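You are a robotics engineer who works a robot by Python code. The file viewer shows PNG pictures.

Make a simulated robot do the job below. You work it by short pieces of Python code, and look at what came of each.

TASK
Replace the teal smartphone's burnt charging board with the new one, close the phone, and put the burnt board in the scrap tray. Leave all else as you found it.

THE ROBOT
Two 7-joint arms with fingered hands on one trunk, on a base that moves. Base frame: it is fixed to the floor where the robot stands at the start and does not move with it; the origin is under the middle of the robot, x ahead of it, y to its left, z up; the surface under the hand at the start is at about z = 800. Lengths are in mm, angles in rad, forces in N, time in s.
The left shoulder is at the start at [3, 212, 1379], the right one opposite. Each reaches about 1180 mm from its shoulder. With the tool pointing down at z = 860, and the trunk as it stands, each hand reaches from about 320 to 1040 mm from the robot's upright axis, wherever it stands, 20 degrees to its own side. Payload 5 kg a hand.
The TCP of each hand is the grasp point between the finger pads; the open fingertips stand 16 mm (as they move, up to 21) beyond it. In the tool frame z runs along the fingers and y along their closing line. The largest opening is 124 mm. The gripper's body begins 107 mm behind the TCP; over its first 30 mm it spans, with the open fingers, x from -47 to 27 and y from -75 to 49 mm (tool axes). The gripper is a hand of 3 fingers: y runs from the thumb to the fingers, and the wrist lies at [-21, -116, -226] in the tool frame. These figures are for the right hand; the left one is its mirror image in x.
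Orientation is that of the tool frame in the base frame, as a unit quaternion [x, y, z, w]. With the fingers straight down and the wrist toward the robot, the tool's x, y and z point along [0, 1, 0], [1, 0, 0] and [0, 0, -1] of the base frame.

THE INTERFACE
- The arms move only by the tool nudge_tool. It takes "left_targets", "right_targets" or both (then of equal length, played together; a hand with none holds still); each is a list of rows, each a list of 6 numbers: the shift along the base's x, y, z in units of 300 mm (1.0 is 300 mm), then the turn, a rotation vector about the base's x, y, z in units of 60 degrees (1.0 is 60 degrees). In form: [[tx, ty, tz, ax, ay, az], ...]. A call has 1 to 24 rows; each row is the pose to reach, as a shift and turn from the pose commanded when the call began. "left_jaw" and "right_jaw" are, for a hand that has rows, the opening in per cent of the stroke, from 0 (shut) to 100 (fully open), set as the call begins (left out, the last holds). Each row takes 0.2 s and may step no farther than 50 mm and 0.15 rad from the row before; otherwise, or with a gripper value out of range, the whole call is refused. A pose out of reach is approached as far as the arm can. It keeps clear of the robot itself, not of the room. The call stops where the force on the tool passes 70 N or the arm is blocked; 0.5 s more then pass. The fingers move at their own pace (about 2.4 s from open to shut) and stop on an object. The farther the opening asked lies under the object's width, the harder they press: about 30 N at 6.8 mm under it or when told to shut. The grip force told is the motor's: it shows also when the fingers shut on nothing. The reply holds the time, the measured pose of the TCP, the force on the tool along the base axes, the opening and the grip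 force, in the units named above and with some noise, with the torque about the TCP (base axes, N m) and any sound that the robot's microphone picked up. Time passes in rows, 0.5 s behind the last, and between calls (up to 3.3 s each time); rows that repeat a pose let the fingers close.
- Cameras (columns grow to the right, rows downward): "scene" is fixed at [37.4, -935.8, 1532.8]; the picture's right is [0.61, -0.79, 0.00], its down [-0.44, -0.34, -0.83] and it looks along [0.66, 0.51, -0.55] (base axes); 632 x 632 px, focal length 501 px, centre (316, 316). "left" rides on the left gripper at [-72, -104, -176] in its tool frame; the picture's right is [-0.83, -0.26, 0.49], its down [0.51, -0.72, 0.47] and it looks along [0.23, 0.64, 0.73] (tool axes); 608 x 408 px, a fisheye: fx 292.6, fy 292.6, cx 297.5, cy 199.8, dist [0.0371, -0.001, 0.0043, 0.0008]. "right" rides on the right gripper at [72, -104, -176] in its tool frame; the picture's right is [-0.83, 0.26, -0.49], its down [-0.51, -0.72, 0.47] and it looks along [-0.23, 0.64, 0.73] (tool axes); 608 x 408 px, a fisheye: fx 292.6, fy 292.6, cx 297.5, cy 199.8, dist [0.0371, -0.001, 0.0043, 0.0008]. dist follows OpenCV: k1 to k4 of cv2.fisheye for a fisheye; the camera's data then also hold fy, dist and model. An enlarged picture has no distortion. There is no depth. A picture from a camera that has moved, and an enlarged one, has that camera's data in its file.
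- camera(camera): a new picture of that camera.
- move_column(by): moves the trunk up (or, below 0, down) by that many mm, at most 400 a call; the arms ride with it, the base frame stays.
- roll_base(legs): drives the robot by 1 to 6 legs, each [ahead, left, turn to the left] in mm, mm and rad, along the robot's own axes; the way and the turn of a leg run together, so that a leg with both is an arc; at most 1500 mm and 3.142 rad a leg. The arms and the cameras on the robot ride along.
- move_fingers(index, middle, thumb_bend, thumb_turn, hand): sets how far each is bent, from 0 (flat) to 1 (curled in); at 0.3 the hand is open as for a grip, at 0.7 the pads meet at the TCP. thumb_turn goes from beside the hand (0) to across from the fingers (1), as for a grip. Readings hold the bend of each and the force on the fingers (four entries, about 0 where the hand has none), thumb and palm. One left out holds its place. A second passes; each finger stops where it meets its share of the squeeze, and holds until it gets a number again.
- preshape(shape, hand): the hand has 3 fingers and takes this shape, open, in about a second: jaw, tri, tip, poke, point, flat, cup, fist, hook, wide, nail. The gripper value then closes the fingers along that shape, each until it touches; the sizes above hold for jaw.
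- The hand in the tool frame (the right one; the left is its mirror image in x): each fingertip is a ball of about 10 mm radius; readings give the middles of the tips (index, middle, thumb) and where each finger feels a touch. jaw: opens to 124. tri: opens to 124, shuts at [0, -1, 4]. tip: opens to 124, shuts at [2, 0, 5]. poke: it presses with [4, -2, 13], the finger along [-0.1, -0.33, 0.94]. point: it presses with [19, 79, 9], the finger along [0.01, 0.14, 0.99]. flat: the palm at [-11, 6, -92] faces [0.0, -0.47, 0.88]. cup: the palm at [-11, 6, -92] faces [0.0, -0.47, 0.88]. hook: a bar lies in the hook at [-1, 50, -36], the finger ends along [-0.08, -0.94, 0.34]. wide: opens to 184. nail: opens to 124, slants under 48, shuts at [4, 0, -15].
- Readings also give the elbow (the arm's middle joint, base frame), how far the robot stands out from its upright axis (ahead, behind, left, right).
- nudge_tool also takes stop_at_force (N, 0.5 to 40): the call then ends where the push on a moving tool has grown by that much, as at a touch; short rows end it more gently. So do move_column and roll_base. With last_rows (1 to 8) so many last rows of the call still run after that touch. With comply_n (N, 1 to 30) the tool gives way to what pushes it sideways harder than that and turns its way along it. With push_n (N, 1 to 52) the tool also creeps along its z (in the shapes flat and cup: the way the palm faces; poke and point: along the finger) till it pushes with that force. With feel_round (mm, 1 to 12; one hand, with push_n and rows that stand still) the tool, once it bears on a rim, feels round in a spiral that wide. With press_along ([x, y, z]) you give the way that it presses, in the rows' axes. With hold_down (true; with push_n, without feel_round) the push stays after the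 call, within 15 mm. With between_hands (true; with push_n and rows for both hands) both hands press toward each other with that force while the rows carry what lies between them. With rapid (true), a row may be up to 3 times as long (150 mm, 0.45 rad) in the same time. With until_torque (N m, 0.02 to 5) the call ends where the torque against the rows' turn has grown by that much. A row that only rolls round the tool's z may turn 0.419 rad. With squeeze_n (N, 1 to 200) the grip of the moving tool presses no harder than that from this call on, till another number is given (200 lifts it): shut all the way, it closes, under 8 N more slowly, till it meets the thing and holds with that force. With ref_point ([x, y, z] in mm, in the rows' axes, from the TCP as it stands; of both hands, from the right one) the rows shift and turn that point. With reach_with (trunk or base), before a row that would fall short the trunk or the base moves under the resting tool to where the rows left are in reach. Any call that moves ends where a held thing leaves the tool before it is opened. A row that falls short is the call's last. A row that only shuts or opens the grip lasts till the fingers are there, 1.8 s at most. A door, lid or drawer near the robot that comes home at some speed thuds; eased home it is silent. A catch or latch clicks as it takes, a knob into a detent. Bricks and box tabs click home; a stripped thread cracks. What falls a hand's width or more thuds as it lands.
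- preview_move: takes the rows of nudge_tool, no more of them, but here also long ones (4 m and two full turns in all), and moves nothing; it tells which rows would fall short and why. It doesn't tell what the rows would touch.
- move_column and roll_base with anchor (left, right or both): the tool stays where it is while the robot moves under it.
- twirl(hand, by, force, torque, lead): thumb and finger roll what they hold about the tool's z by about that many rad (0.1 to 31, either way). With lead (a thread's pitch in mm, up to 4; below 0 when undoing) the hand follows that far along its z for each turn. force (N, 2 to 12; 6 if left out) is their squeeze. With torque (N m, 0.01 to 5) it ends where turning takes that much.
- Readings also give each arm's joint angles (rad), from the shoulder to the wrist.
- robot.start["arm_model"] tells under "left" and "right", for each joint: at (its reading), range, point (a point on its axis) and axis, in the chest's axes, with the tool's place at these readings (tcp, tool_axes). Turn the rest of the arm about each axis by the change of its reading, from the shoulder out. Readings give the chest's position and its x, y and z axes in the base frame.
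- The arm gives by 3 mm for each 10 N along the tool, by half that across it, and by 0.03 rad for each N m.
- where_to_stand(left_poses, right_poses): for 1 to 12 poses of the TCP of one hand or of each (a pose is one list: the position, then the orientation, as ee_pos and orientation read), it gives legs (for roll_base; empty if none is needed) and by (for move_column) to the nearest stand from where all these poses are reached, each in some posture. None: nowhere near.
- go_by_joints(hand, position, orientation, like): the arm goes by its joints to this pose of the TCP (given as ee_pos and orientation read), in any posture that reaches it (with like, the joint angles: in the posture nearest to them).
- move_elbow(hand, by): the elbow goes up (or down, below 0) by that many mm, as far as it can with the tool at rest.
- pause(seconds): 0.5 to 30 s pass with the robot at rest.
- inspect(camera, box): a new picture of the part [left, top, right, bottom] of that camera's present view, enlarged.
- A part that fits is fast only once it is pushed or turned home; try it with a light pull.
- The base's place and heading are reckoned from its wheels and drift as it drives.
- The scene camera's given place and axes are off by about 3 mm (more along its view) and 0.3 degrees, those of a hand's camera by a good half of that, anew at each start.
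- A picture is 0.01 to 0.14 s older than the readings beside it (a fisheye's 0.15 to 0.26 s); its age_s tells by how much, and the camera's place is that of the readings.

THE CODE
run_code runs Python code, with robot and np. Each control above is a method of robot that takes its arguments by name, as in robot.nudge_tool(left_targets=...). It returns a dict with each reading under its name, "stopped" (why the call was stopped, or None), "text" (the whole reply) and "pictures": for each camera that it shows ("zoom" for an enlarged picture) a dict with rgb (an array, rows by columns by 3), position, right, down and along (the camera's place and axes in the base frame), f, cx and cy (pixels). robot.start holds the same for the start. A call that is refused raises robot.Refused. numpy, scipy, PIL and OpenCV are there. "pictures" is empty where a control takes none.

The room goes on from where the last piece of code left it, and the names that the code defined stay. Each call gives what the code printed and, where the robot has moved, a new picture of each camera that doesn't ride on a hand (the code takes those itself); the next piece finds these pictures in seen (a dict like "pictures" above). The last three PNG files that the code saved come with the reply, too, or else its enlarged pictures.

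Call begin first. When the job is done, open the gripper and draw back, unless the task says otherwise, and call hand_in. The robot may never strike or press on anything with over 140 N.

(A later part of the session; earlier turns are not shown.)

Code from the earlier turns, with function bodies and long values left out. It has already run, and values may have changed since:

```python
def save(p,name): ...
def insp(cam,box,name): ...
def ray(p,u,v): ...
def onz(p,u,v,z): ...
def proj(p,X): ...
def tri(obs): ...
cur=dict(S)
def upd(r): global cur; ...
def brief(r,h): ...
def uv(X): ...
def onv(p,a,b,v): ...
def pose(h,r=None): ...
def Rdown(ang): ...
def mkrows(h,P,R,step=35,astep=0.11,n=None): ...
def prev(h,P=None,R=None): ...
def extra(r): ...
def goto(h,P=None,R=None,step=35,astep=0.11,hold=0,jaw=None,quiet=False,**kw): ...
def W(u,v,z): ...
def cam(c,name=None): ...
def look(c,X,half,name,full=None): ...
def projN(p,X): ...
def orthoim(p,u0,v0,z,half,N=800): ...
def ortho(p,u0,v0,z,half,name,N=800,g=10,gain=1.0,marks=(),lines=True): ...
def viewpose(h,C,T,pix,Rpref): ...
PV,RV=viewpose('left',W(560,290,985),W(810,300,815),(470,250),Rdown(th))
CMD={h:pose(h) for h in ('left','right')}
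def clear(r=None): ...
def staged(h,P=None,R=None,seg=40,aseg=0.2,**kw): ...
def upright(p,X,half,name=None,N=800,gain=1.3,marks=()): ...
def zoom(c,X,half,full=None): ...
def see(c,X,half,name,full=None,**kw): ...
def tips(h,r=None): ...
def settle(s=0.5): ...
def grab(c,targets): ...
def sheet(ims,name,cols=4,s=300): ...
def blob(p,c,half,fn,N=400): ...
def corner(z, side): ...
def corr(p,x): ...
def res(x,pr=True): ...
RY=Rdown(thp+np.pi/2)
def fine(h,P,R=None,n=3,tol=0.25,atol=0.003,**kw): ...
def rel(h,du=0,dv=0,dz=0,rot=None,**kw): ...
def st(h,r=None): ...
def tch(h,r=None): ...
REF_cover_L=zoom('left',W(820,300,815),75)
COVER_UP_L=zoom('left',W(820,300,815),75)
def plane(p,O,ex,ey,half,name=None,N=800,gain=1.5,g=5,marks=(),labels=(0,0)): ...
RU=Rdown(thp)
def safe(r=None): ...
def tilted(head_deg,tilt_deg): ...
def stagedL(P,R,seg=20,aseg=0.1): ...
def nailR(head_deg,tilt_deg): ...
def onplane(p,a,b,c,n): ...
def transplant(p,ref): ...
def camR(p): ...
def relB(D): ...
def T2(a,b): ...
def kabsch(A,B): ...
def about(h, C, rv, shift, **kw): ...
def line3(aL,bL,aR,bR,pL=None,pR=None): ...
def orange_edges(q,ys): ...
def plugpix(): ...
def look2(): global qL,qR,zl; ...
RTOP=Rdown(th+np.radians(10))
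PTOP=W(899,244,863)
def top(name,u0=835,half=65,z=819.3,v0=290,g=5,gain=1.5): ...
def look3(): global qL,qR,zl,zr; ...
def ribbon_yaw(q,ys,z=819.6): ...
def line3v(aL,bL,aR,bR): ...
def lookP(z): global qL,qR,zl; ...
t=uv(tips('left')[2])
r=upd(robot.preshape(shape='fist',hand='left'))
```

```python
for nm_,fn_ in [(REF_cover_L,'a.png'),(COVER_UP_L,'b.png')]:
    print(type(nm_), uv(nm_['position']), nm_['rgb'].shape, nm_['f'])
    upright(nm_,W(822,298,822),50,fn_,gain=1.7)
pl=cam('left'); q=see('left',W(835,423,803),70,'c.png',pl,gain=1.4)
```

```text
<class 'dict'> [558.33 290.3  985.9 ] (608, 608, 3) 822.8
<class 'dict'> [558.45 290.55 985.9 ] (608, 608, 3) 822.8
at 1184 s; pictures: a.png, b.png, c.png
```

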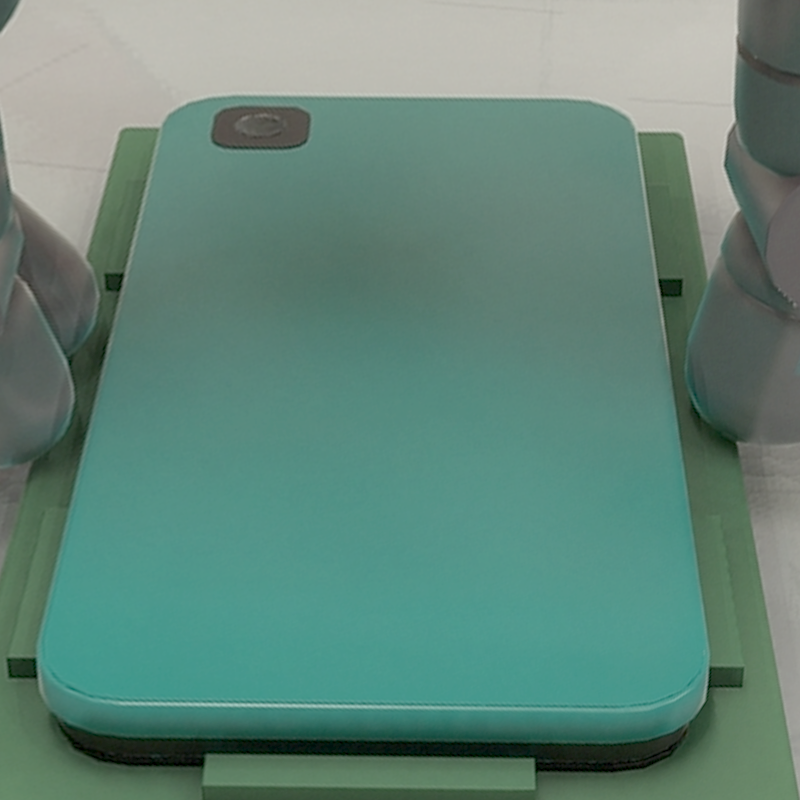

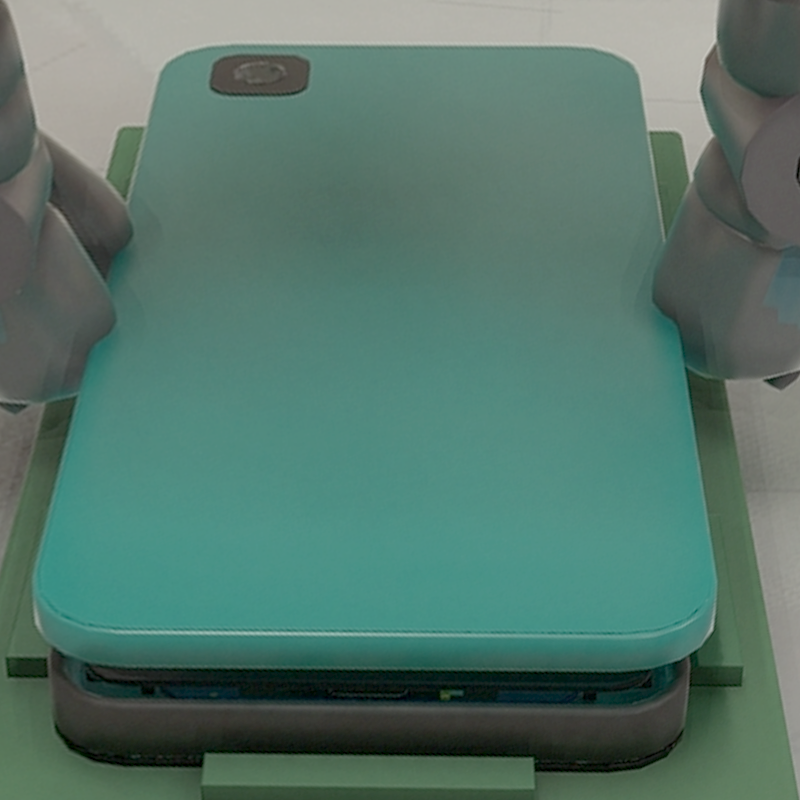

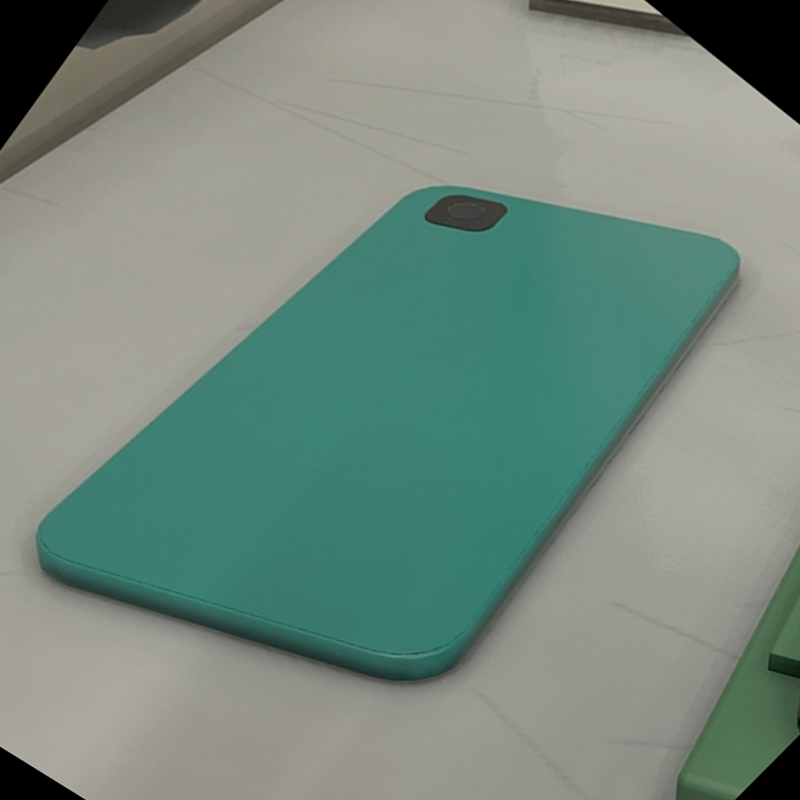

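```python
stagedL(PV+W(-50,-10,30),RV)
staged('right',W(860,290,900),RY)
r=upd(robot.preshape(shape='jaw',hand='right')); extra(r)
goto('right',W(839,423,880),RY,step=15,jaw=46,squeeze_n=6,hold=3)
goto('right',W(839,423,845),RY,step=10,hold=3,quiet=True); settle(0.5); st('right')
print([l for l in cur['text'].split('\n') if l.startswith('right_fingert')])
pr=cam('right','R.png'); zr=zoom('right',W(835,423,804),95,pr); ortho(zr,835,423,804.5,85,'a.png',gain=1.3,g=10,lines=False)
qL=see('left',W(839,423,815),70,'b.png',gain=1.4)
```

```text
t=1185.9 left pos=[779.5 129.7 952.5] q=[0.723, 0.6, 0.249, 0.236] F=[-0.4, -0.4, -1.1] T=[-0.01, 0.01, -0.02] w=0.0 g=0.0 stop=None uv [683.33 396.86 952.5 ] elb [112. 108. 929.]
t=1193.8 right pos=[907.4 -31.2 899.2] q=[0.179, 0.984, 0.0, 0.006] F=[0.5, -0.6, 0.6] T=[0.01, 0.03, -0.03] w=0.1 g=0.1 stop=None uv [859.85 291.56 899.2 ] elb [ 875. -255. 1229.]
t=1197.7 right pos=[933.8 100.7 878. ] q=[0.179, 0.984, 0.0, 0.006] F=[-0.1, 0.7, 0.8] T=[0.02, 0.01, 0.04] w=57.0 g=0.0 stop=None uv [837.92 424.27 878.  ] elb [ 812. -119. 1218.]
right uv [839.08 423.75 843.8 ] F [-0.5 -0.4  0.2] T [ 0.   -0.01 -0.03] w 57.0 g 0.0 ff [0.1, 0.1, 0.0, 0.0, 0.0, 0.0] tips [[830.3, 461.2, 838.0], [853.9, 461.9, 839.3], [839.4, 383.6, 840.1]]
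['right_fingertips: [[8.9, 37.4, 5.7], [-14.7, 38.2, 4.6], [-0.3, -40.1, 3.7]]']
at 1200 s; pictures: scene, R.png, a.png, b.png
```

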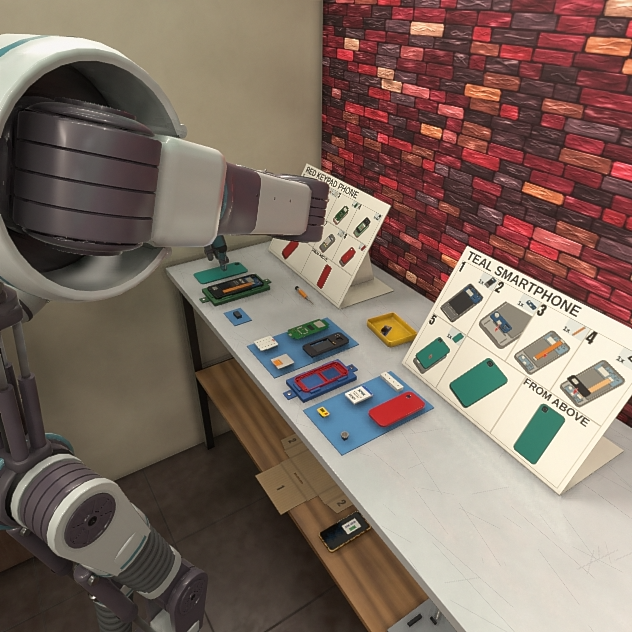

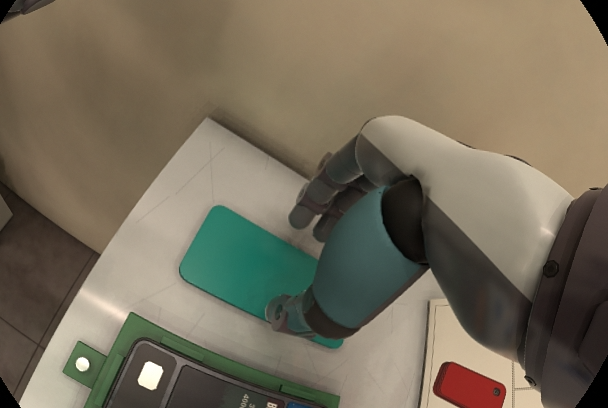

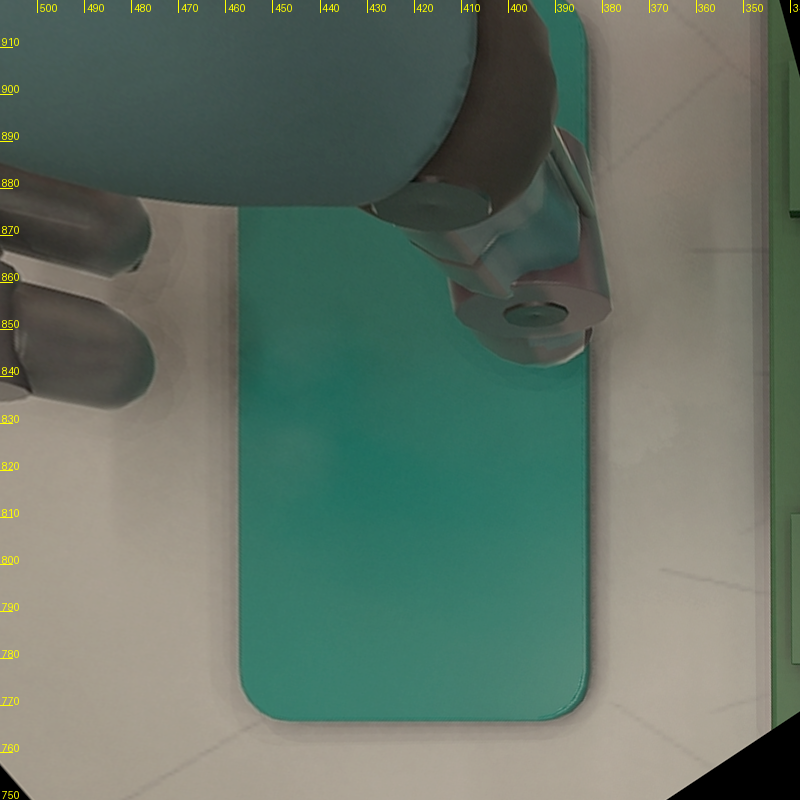

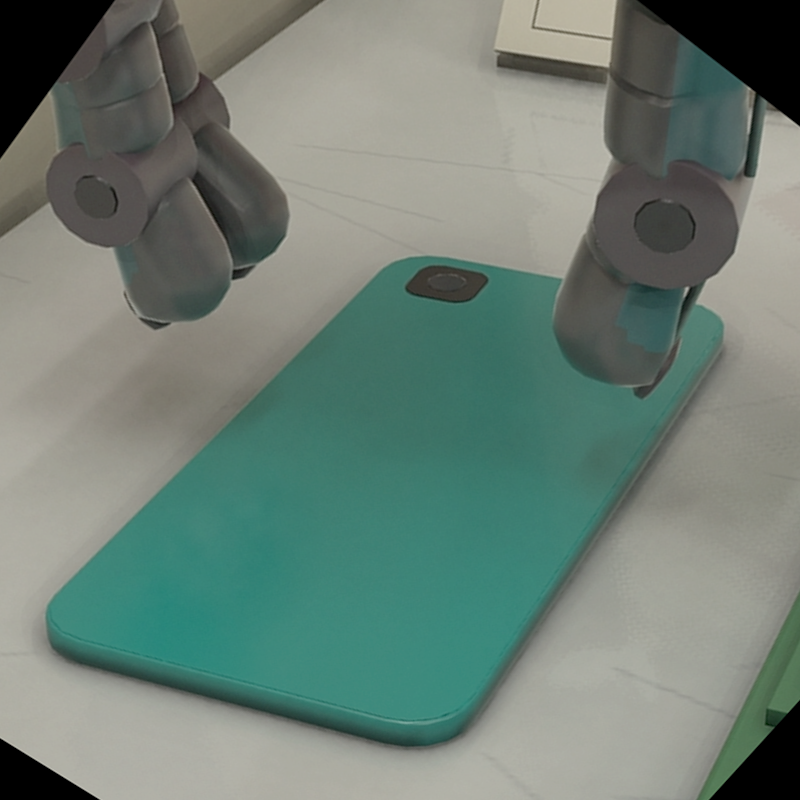

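```python
st('right'); st('left')
```

```text
right uv [839.08 423.75 843.8 ] F [-0.5 -0.4  0.2] T [ 0.   -0.01 -0.03] w 57.0 g 0.0 ff [0.1, 0.1, 0.0, 0.0, 0.0, 0.0] tips [[830.3, 461.2, 838.0], [853.9, 461.9, 839.3], [839.4, 383.6, 840.1]]
left uv [683.44 396.58 952.3 ] F [-0.1  0.1 -0.5] T [-0.    0.03  0.01] w 0.0 g 0.0 ff [0.1, 0.0, 0.0, 0.0, 0.0, 0.0] tips [[637.8, 374.5, 1000.0], [630.9, 397.0, 999.7], [690.3, 367.0, 979.9]]
at 1200 s; pictures: none, as the robot has not moved
```

```python
pr=cam('right','r.png'); pl=cam('left','l.png')
upright(REF_cover_L,W(822,298,822),50,'ref.png')
print(cur['text'])
```

```text
time: 1199.7
left_ee_pos: [779.5, 129.4, 952.3]
left_orientation: [0.723, 0.6, 0.249, 0.236]
left_wrist_force: [-0.1, 0.1, -0.5]
left_mean force: [-0.45, -0.09, 0.28]
left_ft_torque: [0.01, 0.03, 0.01]
left_gripper_width: 0.0
left_grasp_force: 0.0
left_shape: fist
left_bend: [1.0, 1.0, 0.85, 0.83]
left_finger forces: [0.1, 0.0, 0.0, 0.0, 0.0, 0.0]
left_fingertips: [[-8.7, -6.6, -68.8], [14.7, -9.6, -68.6], [-28.1, 19.7, -22.4]]
left_joint angles: [-0.087, 0.29, 0.288, 2.072, 0.96, -0.703, -0.654]
left_elbow: [143.3, 61.0, 929.4]
right_ee_pos: [934.7, 99.8, 843.8]
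right_orientation: [0.18, 0.984, -0.001, 0.005]
right_wrist_force: [-0.6, -0.2, 0.2]
right_mean force: [0.28, -0.3, 0.01]
right_ft_torque: [0.0, -0.01, -0.03]
right_gripper_width: 57.0
right_grasp_force: 0.0
right_shape: jaw
right_bend: [0.52, 0.51, 0.52, 1.0]
right_finger forces: [0.1, 0.1, 0.0, 0.0, 0.0, 0.0]
right_fingertips: [[8.9, 37.4, 5.7], [-14.7, 38.2, 4.6], [-0.3, -40.1, 3.7]]
right_joint angles: [1.285, -0.019, -1.62, 0.937, 1.314, -0.663, -0.094]
right_elbow: [706.6, -386.5, 1193.5]
trunk travel left (down, up): [-565.0, -1.0]
robot x, y, heading: [244.7, -284.4, 0.141]
stands out: [799.0, 260.0, 509.0, 279.0]
chest position: [227.8, -288.2, 1382.2]
chest axes: [[0.984, 0.1386, -0.1118], [-0.1395, 0.9902, 0.0], [0.1107, 0.0156, 0.9937]]
stops so far: 2
at 1200 s; pictures: r.png, l.png, ref.png
```

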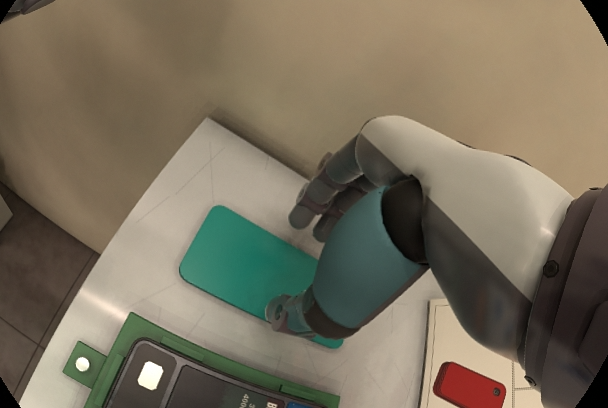

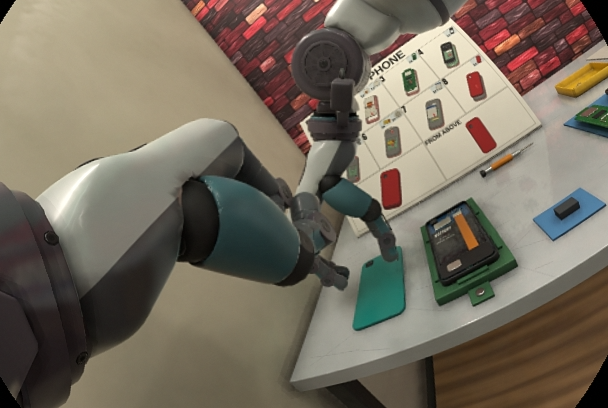

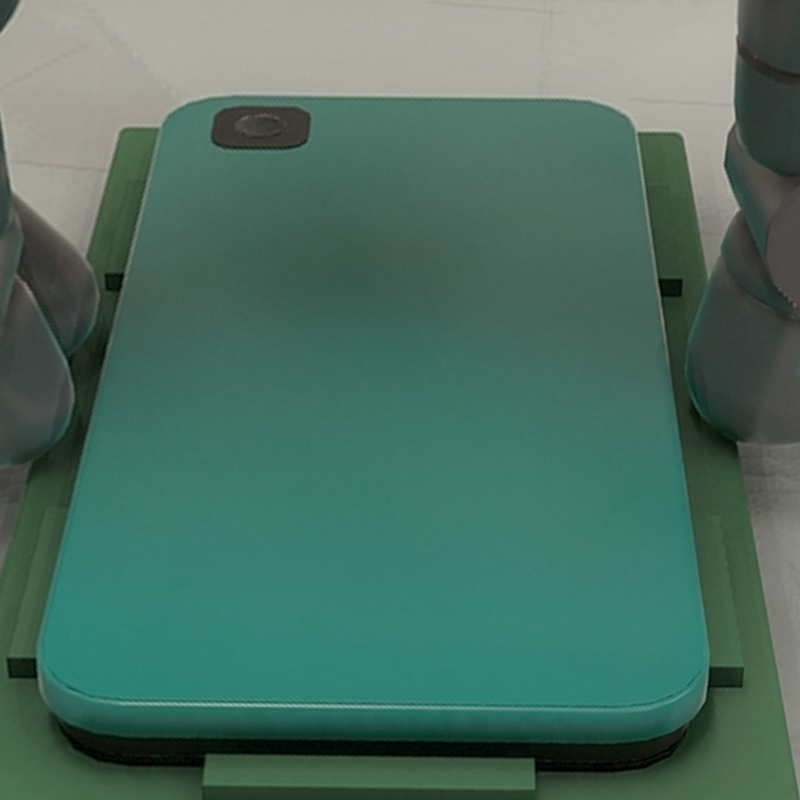

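```python
goto('right',W(840.6,421.4,828),step=8,hold=2)
st('right')
print(uv(cam('left')['position']),uv(cam('right')['position']))
see('left',W(840,420,808),60,'l.png')
see('right',W(840,420,808),60,'r.png')
```

```text
t=1200.8 right pos=[936.8  97.8 827. ] q=[0.179, 0.984, -0.001, 0.006] F=[-0.1, -0.2, 0.4] T=[-0.01, 0.04, -0.02] w=57.0 g=0.0 stop=None uv [841.75 422.62 827.  ] elb [ 792. -110. 1187.]
right uv [841.75 422.62 827.  ] F [-0.  -0.2  0.4] T [-0.02  0.03 -0.02] w 57.0 g 0.0 ff [0.0, 0.0, 0.1, 0.1, 0.0, 0.0] tips [[832.9, 460.0, 821.2], [856.5, 460.8, 822.6], [842.2, 382.5, 823.3]]
[ 510.64  280.72 1014.  ] [ 767.52  318.35 1002.7 ]
at 1201 s; pictures: scene, l.png, r.png
```

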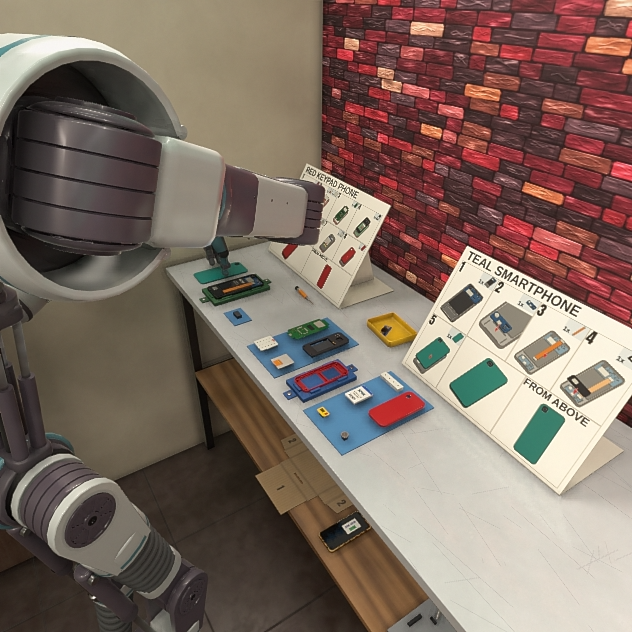

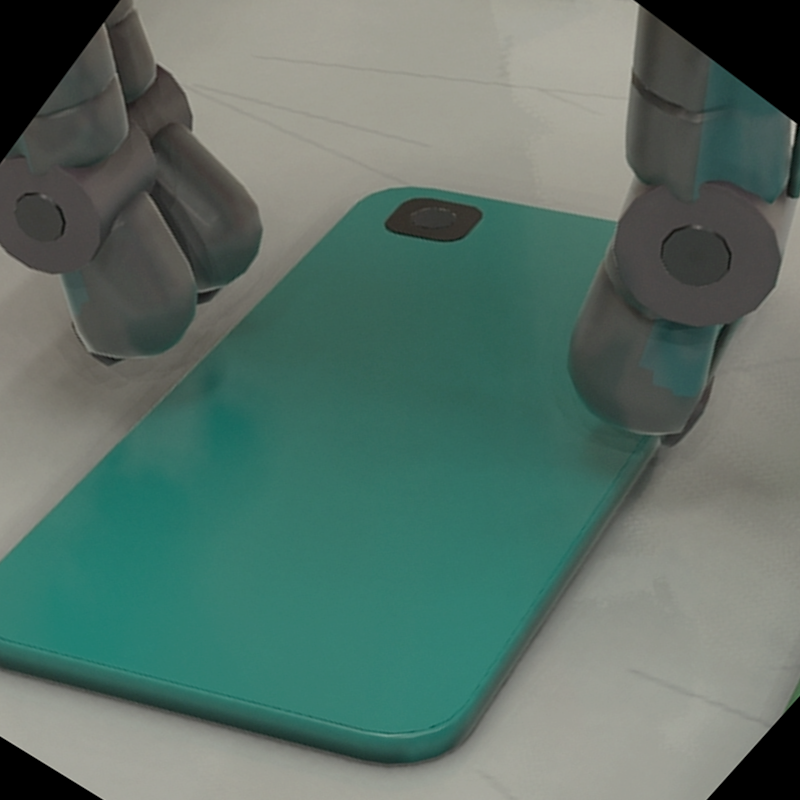

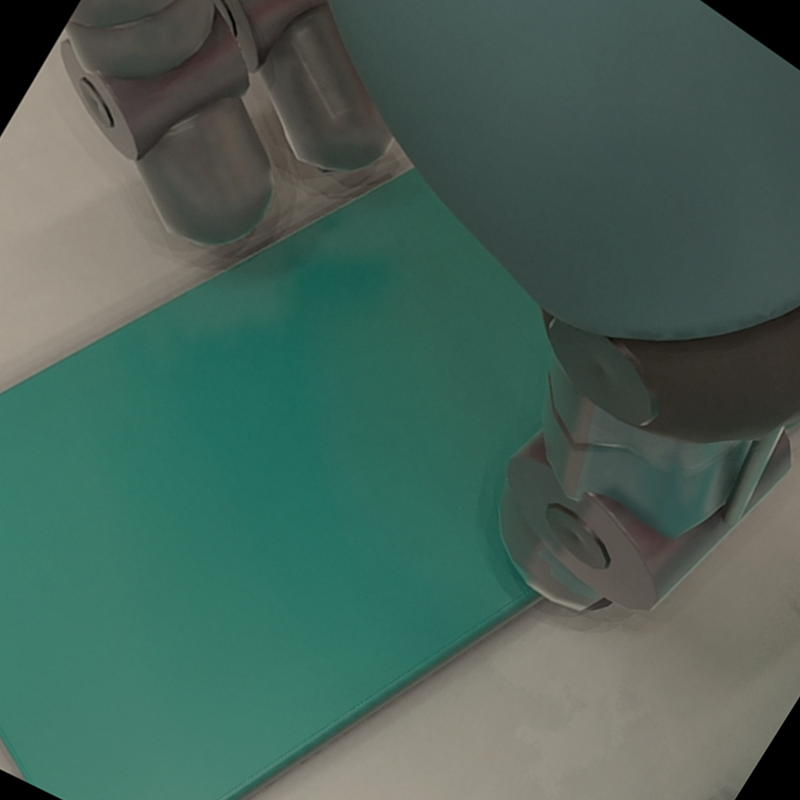

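```python
def tipsuv(h): return np.array([uv(t) for t in tips(h)])
T=tipsuv('right'); print(T)
n=np.cross(T[1]-T[0],T[2]-T[0]); n/=np.linalg.norm(n); n*=np.sign(n[2]); print(n)
rv=np.cross(n,[0,0,1]); print(rv)
C=W(*T.mean(0))
mid=(T[0]+T[1])/4+T[2]/2; print(mid)
about('right',W(*mid),W(*rv),W(842.5-mid[0],420.3-mid[1],819-mid[2]),step=3,astep=0.03,hold=2)
st('right')
see('left',W(840,420,808),60,'l.png')
see('right',W(840,420,808),60,'r.png')
```

```text
[[832.87 460.01 821.2 ]
 [856.46 460.84 822.59]
 [842.16 382.52 823.3 ]]
[-0.06  0.02  1.  ]
[ 0.02  0.06 -0.  ]
[843.41 421.47 822.59]
t=1201.9 right pos=[933.3  97.4 823.7] q=[0.18, 0.983, 0.016, -0.022] F=[0.6, 0.0, -0.7] T=[-0.04, 0.01, 0.01] w=57.0 g=0.2 stop=None uv [838.62 421.01 823.7 ] elb [ 789. -116. 1177.]
right uv [838.62 421.01 823.7 ] F [ 0.6  0.2 -0.7] T [-0.04 -0.    0.01] w 57.0 g 0.2 ff [0.0, 0.1, 0.0, 0.0, 0.0, 0.0] tips [[829.5, 458.5, 819.3], [853.1, 459.3, 819.3], [838.7, 381.0, 819.0]]
at 1202 s; pictures: scene, l.png, r.png
```

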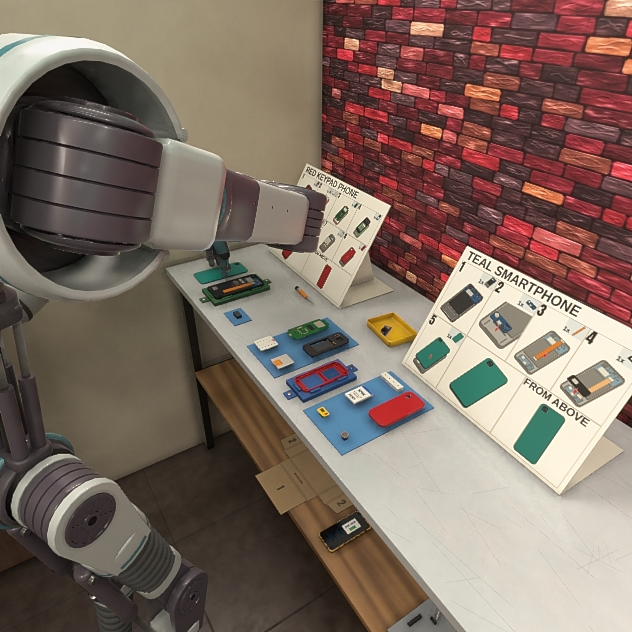

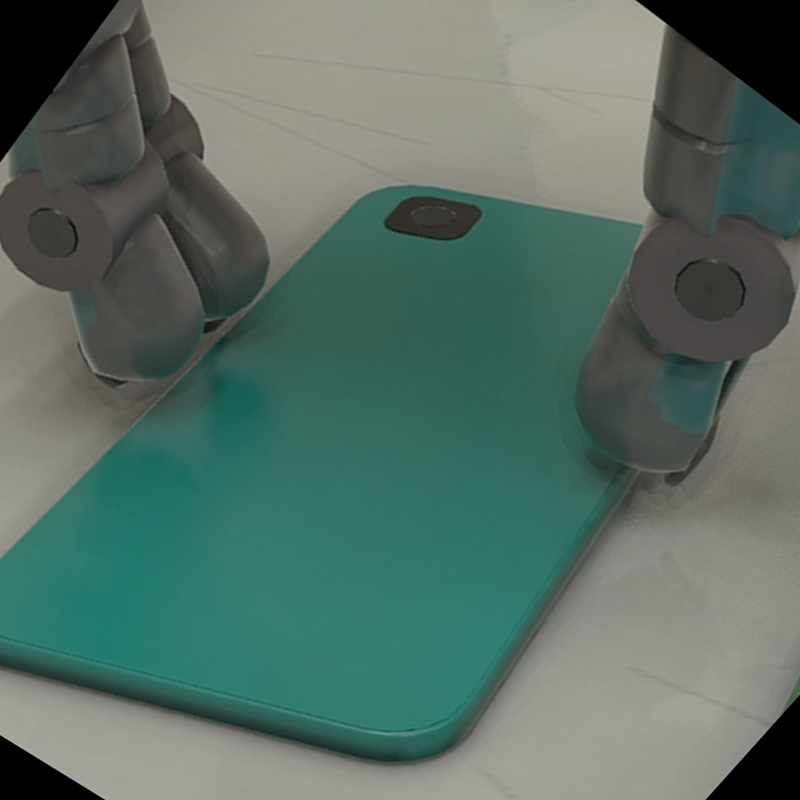

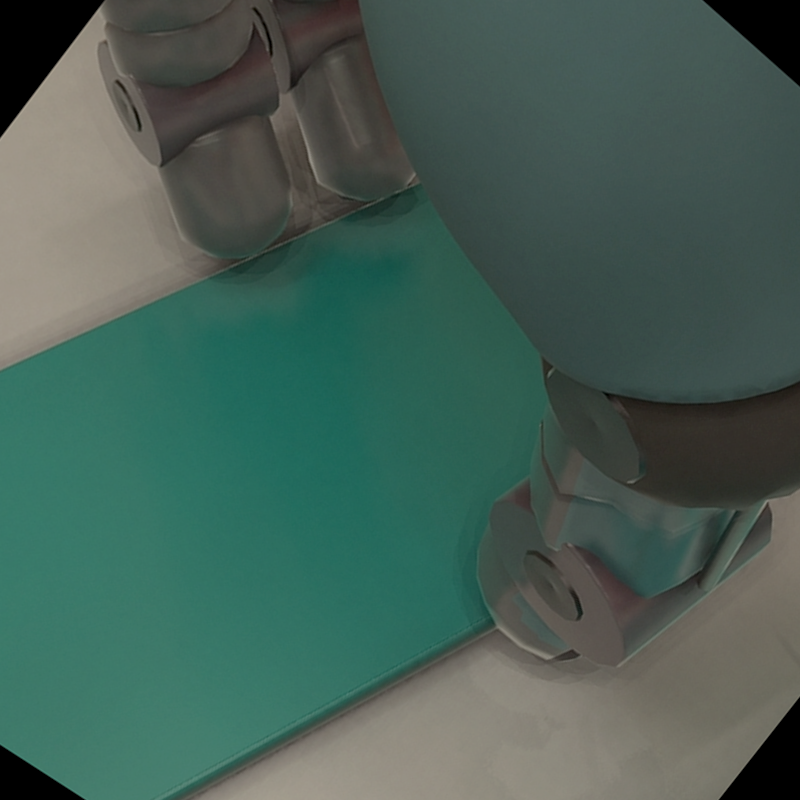

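```python
rel('right',1.5,0,-2,step=2,hold=2,quiet=True); st('right')
for i in range(8):
    r=rel('right',0,0,-0.7,step=1,hold=2,quiet=True); st('right'); tch('right')
    ff=cur['right_finger forces']
    if max(ff)>0.6 or uv(cur['right_mean force'])[2]>1.2: break
see('left',W(840,420,808),60,'l.png')
see('right',W(840,420,808),60,'r.png')
```

```text
right uv [841.08 421.3  820.8 ] F [-1.3  1.  -0.3] T [ 0.   -0.01  0.02] w 57.0 g 0.1 ff [0.0, 0.1, 0.1, 0.0, 0.0, 0.1] tips [[832.0, 458.8, 816.4], [855.6, 459.6, 816.4], [841.1, 381.3, 816.1]]
right uv [841.08 421.3  820.9 ] F [-0.  -0.8 -0.5] T [ 0.01 -0.04  0.03] w 57.0 g 0.0 ff [0.0, 0.0, 0.0, 0.1, 0.0, 0.1] tips [[832.0, 458.8, 816.5], [855.6, 459.6, 816.5], [841.1, 381.3, 816.2]]
  no touch meanF [-0.29 -0.32 -0.13]
right uv [841.13 420.03 819.7 ] F [-1.4  0.2 -0.2] T [ 0.02 -0.    0.01] w 57.0 g 0.0 ff [0.0, 0.1, 0.0, 0.0, 0.0, 0.0] tips [[832.0, 457.6, 815.3], [855.6, 458.3, 815.3], [841.2, 380.0, 815.0]]
  no touch meanF [-0.18 -0.    0.18]
right uv [841.44 422.61 818.3 ] F [ 0.  -1.3 -0.3] T [-0.01 -0.01 -0.02] w 57.0 g 0.2 ff [0.0, 0.1, 0.0, 0.0, 0.7, 0.0] tips [[832.3, 460.1, 813.8], [856.0, 460.9, 813.8], [841.5, 382.6, 813.7]]
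  touch [None, None, [840.6, 385.4, 804.8]] meanF [0.15 0.15 0.3 ]
at 1205 s; pictures: scene, l.png, r.png
```

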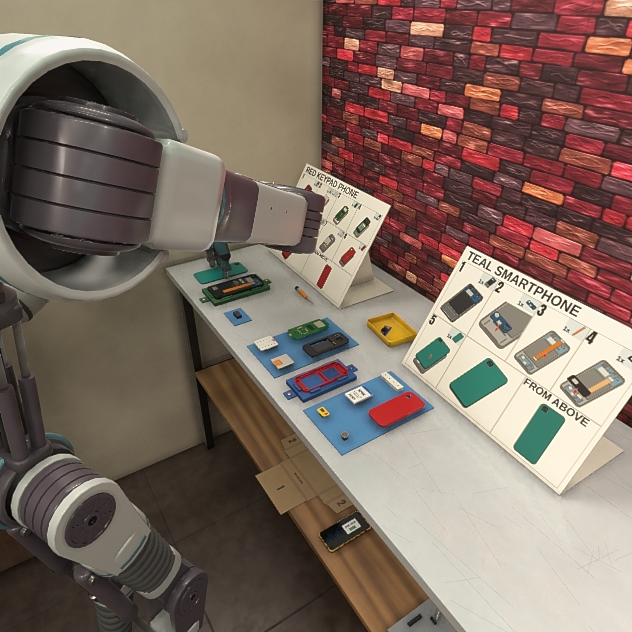

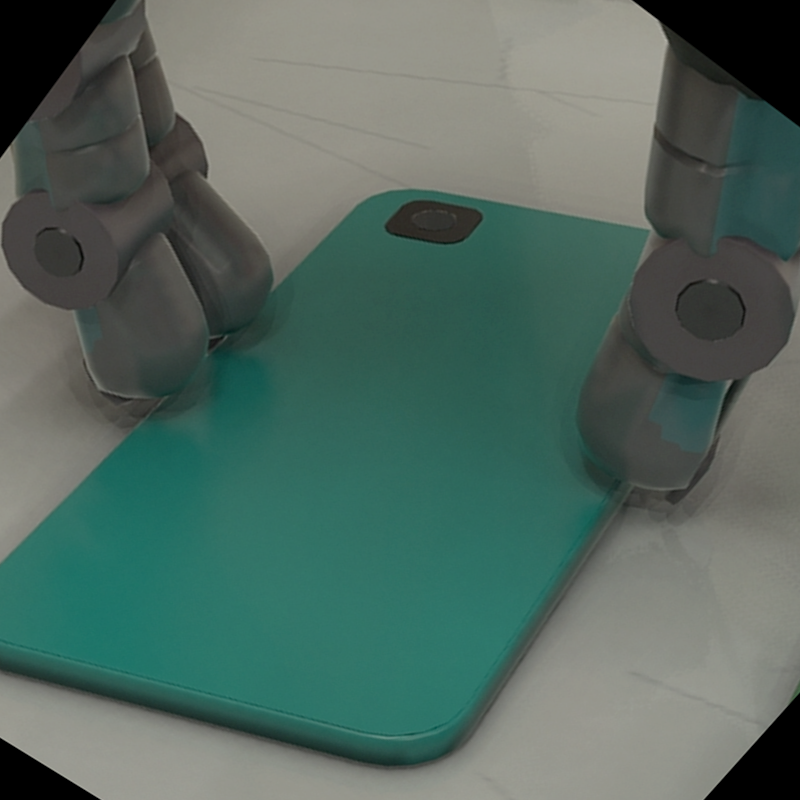

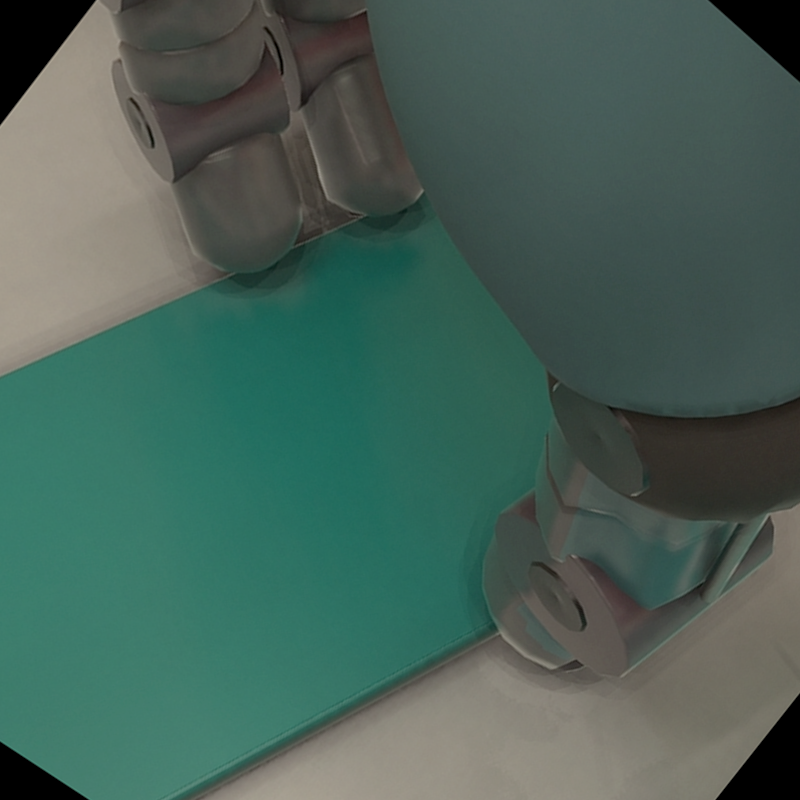

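```python
rel('right',0,-0.6,2.2,step=2,hold=1,quiet=True); st('right')
rel('right',0,0,0,hold=3,jaw=40,quiet=True); st('right'); tch('right')
see('left',W(840,420,806),50,'l.png',gain=1.6)
see('right',W(840,420,808),55,'r.png',gain=1.6)
```

```text
right uv [841.82 420.19 821.1 ] F [-0.8 -0.1 -0.2] T [0.03 0.01 0.02] w 57.0 g 0.1 ff [0.0, 0.0, 0.0, 0.0, 0.0, 0.0] tips [[832.7, 457.7, 816.7], [856.3, 458.5, 816.7], [841.9, 380.2, 816.4]]
right uv [842.01 420.26 821.1 ] F [-0.1 -0.4 -0.7] T [ 0.02  0.03 -0.03] w 50.0 g 0.1 ff [0.0, 0.1, 0.0, 0.0, 0.1, 0.0] tips [[832.4, 455.8, 817.8], [857.8, 455.5, 816.3], [841.7, 384.5, 816.3]]
  no touch meanF [0.19 0.04 0.22]
at 1207 s; pictures: scene, l.png, r.png
```

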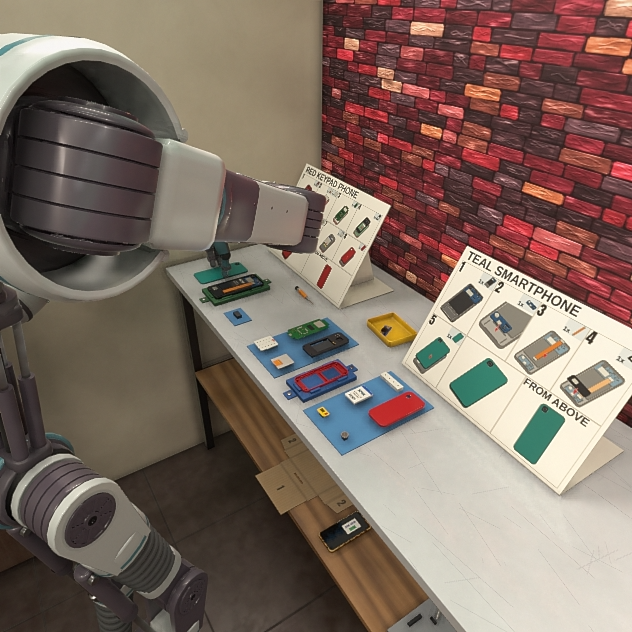

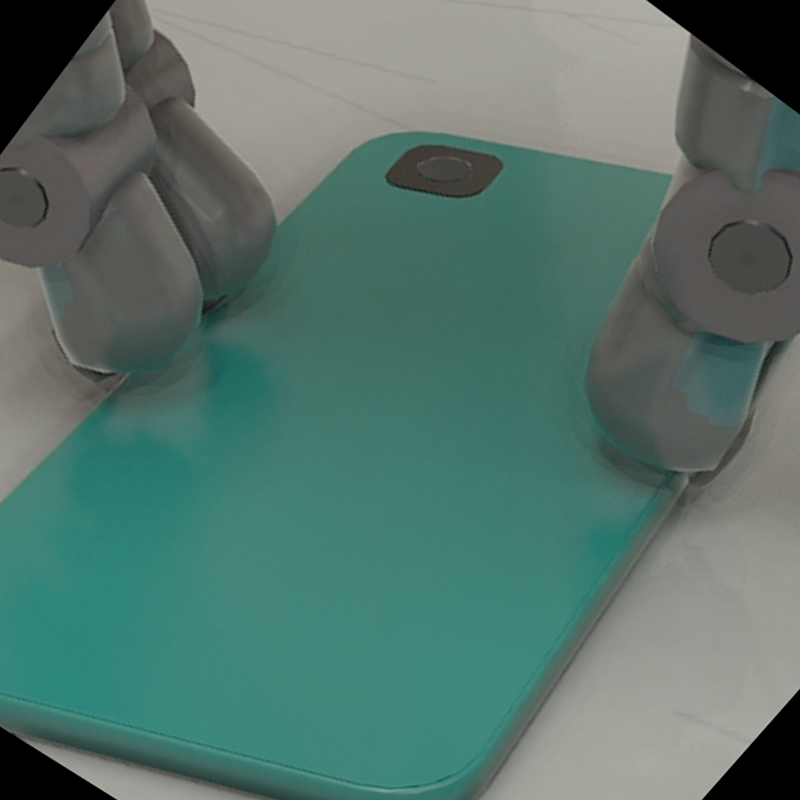

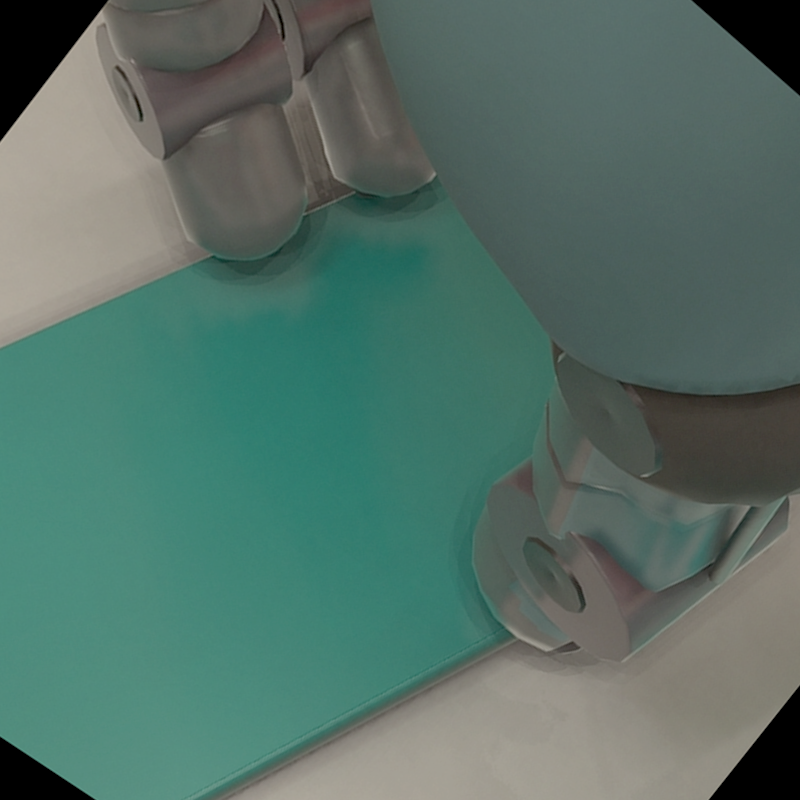

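```python
rel('right',0,0,-1.8,step=1,hold=2,quiet=True); st('right'); tch('right')
r=rel('right',0,0,0,hold=8,push_n=2.5,quiet=True); st('right'); tch('right')
r=settle(0.5); st('right'); tch('right')
see('left',W(840,420,806),50,'l.png',gain=1.6)
see('right',W(840,420,808),55,'r.png',gain=1.6)
```

```text
right uv [841.67 420.02 820.6 ] F [-0.3  0.7  3.1] T [ 0.09 -0.07 -0.04] w 50.1 g 0.1 ff [0.1, 3.3, 0.0, 0.1, 0.0, 0.0] tips [[832.0, 455.5, 817.3], [857.4, 455.3, 815.8], [841.4, 384.2, 815.8]]
  touch [None, [862.4, 452.4, 805.6], None] meanF [0.16 0.32 2.5 ]
right uv [841.6  420.21 821.1 ] F [ 0.4 -0.4  3.1] T [ 0.06 -0.06  0.01] w 49.9 g 0.0 ff [0.1, 2.2, 0.0, 0.0, 0.1, 0.0] tips [[831.9, 455.7, 817.7], [857.9, 454.2, 815.6], [841.3, 384.4, 816.4]]
  touch [None, [861.5, 453.2, 804.3], None] meanF [0.32 0.51 2.6 ]
right uv [841.6  420.21 821.1 ] F [-0.  -1.1  2.5] T [ 0.11 -0.07 -0.04] w 49.9 g 0.0 ff [0.0, 2.3, 0.0, 0.0, 0.0, 0.0] tips [[831.9, 455.7, 817.7], [857.9, 454.2, 815.6], [841.3, 384.4, 816.4]]
  touch [None, [860.8, 452.7, 804.9], None] meanF [ 0.45 -0.02  2.15]
at 1211 s; pictures: scene, l.png, r.png
```

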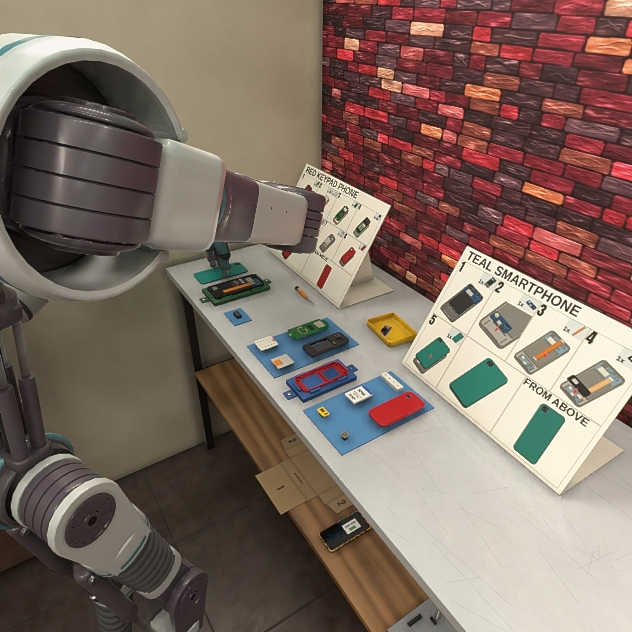

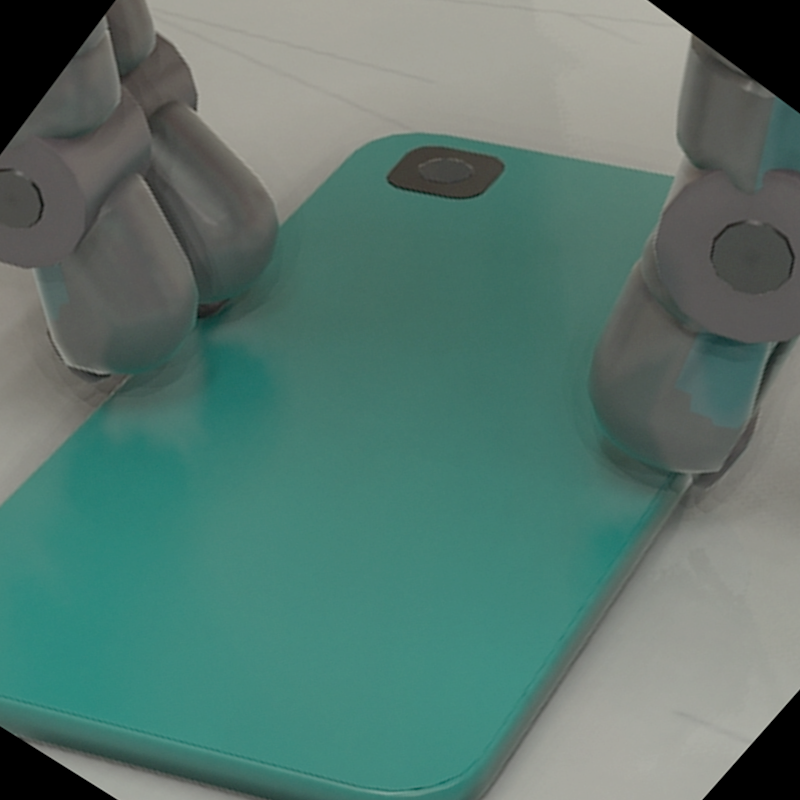

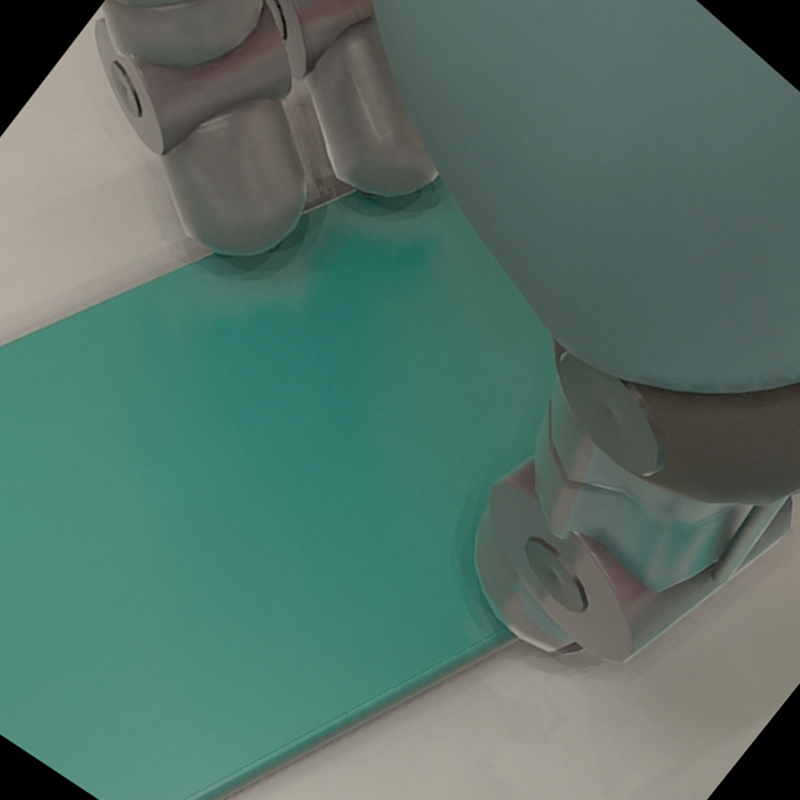

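```python
CMD['right']=(pose('right')[0],CMD['right'][1])
rel('right',0,0,3,step=2,hold=1,quiet=True); st('right')
rel('right',0,3.2,0,hold=4,jaw=45,quiet=True); st('right'); tch('right')
T=tipsuv('right')
n=np.cross(T[1]-T[0],T[2]-T[0]); n/=np.linalg.norm(n); n*=np.sign(n[2]); print(n)
see('left',W(840,420,806),50,'l.png',gain=1.6)
```

```text
right uv [841.75 420.37 824.8 ] F [-0.5 -0.8 -0.1] T [ 0.01 -0.03 -0.01] w 50.2 g 0.0 ff [0.0, 0.1, 0.0, 0.0, 0.0, 0.1] tips [[832.2, 455.9, 821.4], [858.0, 456.0, 820.5], [841.4, 384.6, 820.1]]
right uv [842.   422.82 822.4 ] F [ 0.1 -0.5  0. ] T [-0.02  0.02  0.  ] w 54.2 g 0.0 ff [0.0, 0.1, 0.0, 0.0, 0.0, 0.0] tips [[831.8, 459.8, 818.6], [857.5, 459.8, 818.1], [842.3, 385.3, 818.1]]
  no touch meanF [0.19 0.09 0.25]
[ 0.02 -0.    1.  ]
at 1213 s; pictures: scene, l.png
```

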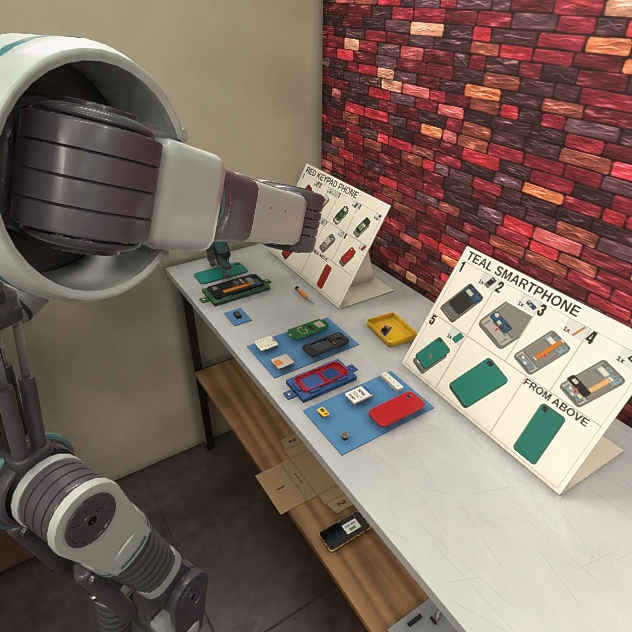

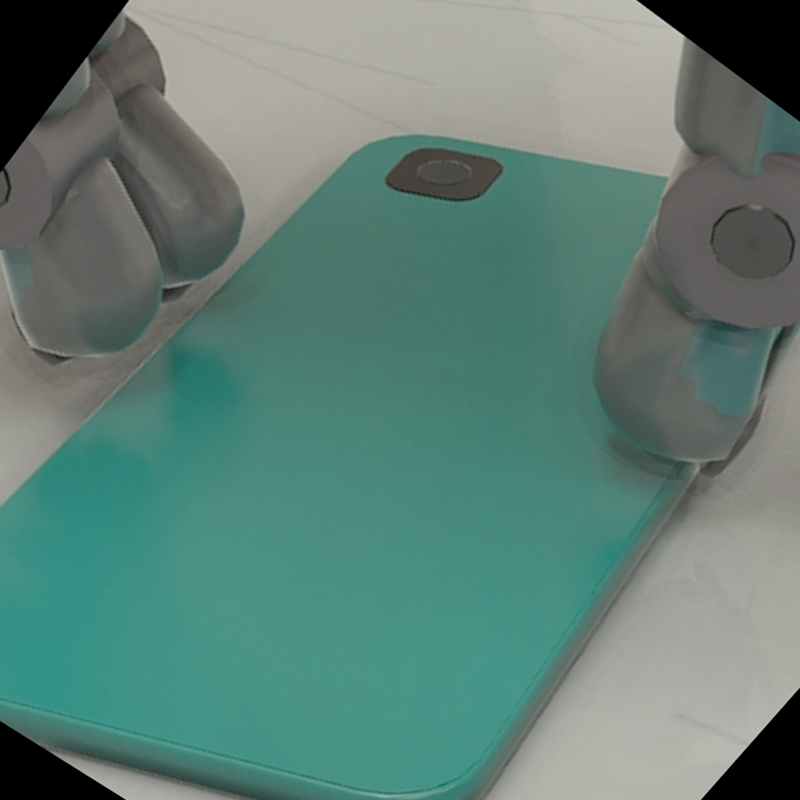

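```python
rel('right',0,0,-2.5,step=1,hold=2,quiet=True); st('right'); tch('right')
r=rel('right',0,0,0,hold=8,push_n=2.5,quiet=True); st('right'); tch('right')
r=settle(0.5); st('right'); tch('right')
see('left',W(840,420,806),50,'l.png',gain=1.6)
see('right',W(840,420,808),55,'r.png',gain=1.6)
```

```text
right uv [842.03 422.73 820.3 ] F [ 0.7  1.  -0.5] T [0.   0.   0.02] w 54.2 g 0.0 ff [0.0, 0.1, 0.0, 0.0, 0.0, 0.1] tips [[831.8, 459.7, 816.5], [857.5, 459.7, 816.0], [842.4, 385.2, 816.0]]
  no touch meanF [ 0.17  0.33 -0.67]
right uv [841.28 421.91 819.6 ] F [ 0.4 -0.8  2.2] T [-0.1  -0.03  0.01] w 54.7 g 0.0 ff [0.0, 0.0, 0.1, 0.0, 2.5, 0.1] tips [[831.1, 458.9, 815.7], [856.8, 458.9, 815.2], [841.1, 382.8, 815.2]]
  touch [None, None, [841.2, 383.1, 805.6]] meanF [0.42 0.02 2.15]
right uv [841.28 421.91 819.6 ] F [1.8 0.  2.2] T [-0.1  -0.01  0.02] w 54.7 g 0.1 ff [0.1, 0.0, 0.0, 0.0, 2.6, 0.0] tips [[831.1, 458.9, 815.7], [856.8, 458.9, 815.2], [841.1, 382.8, 815.2]]
  touch [None, None, [841.6, 382.6, 805.1]] meanF [0.29 0.05 2.21]
at 1216 s; pictures: scene, l.png, r.png
```

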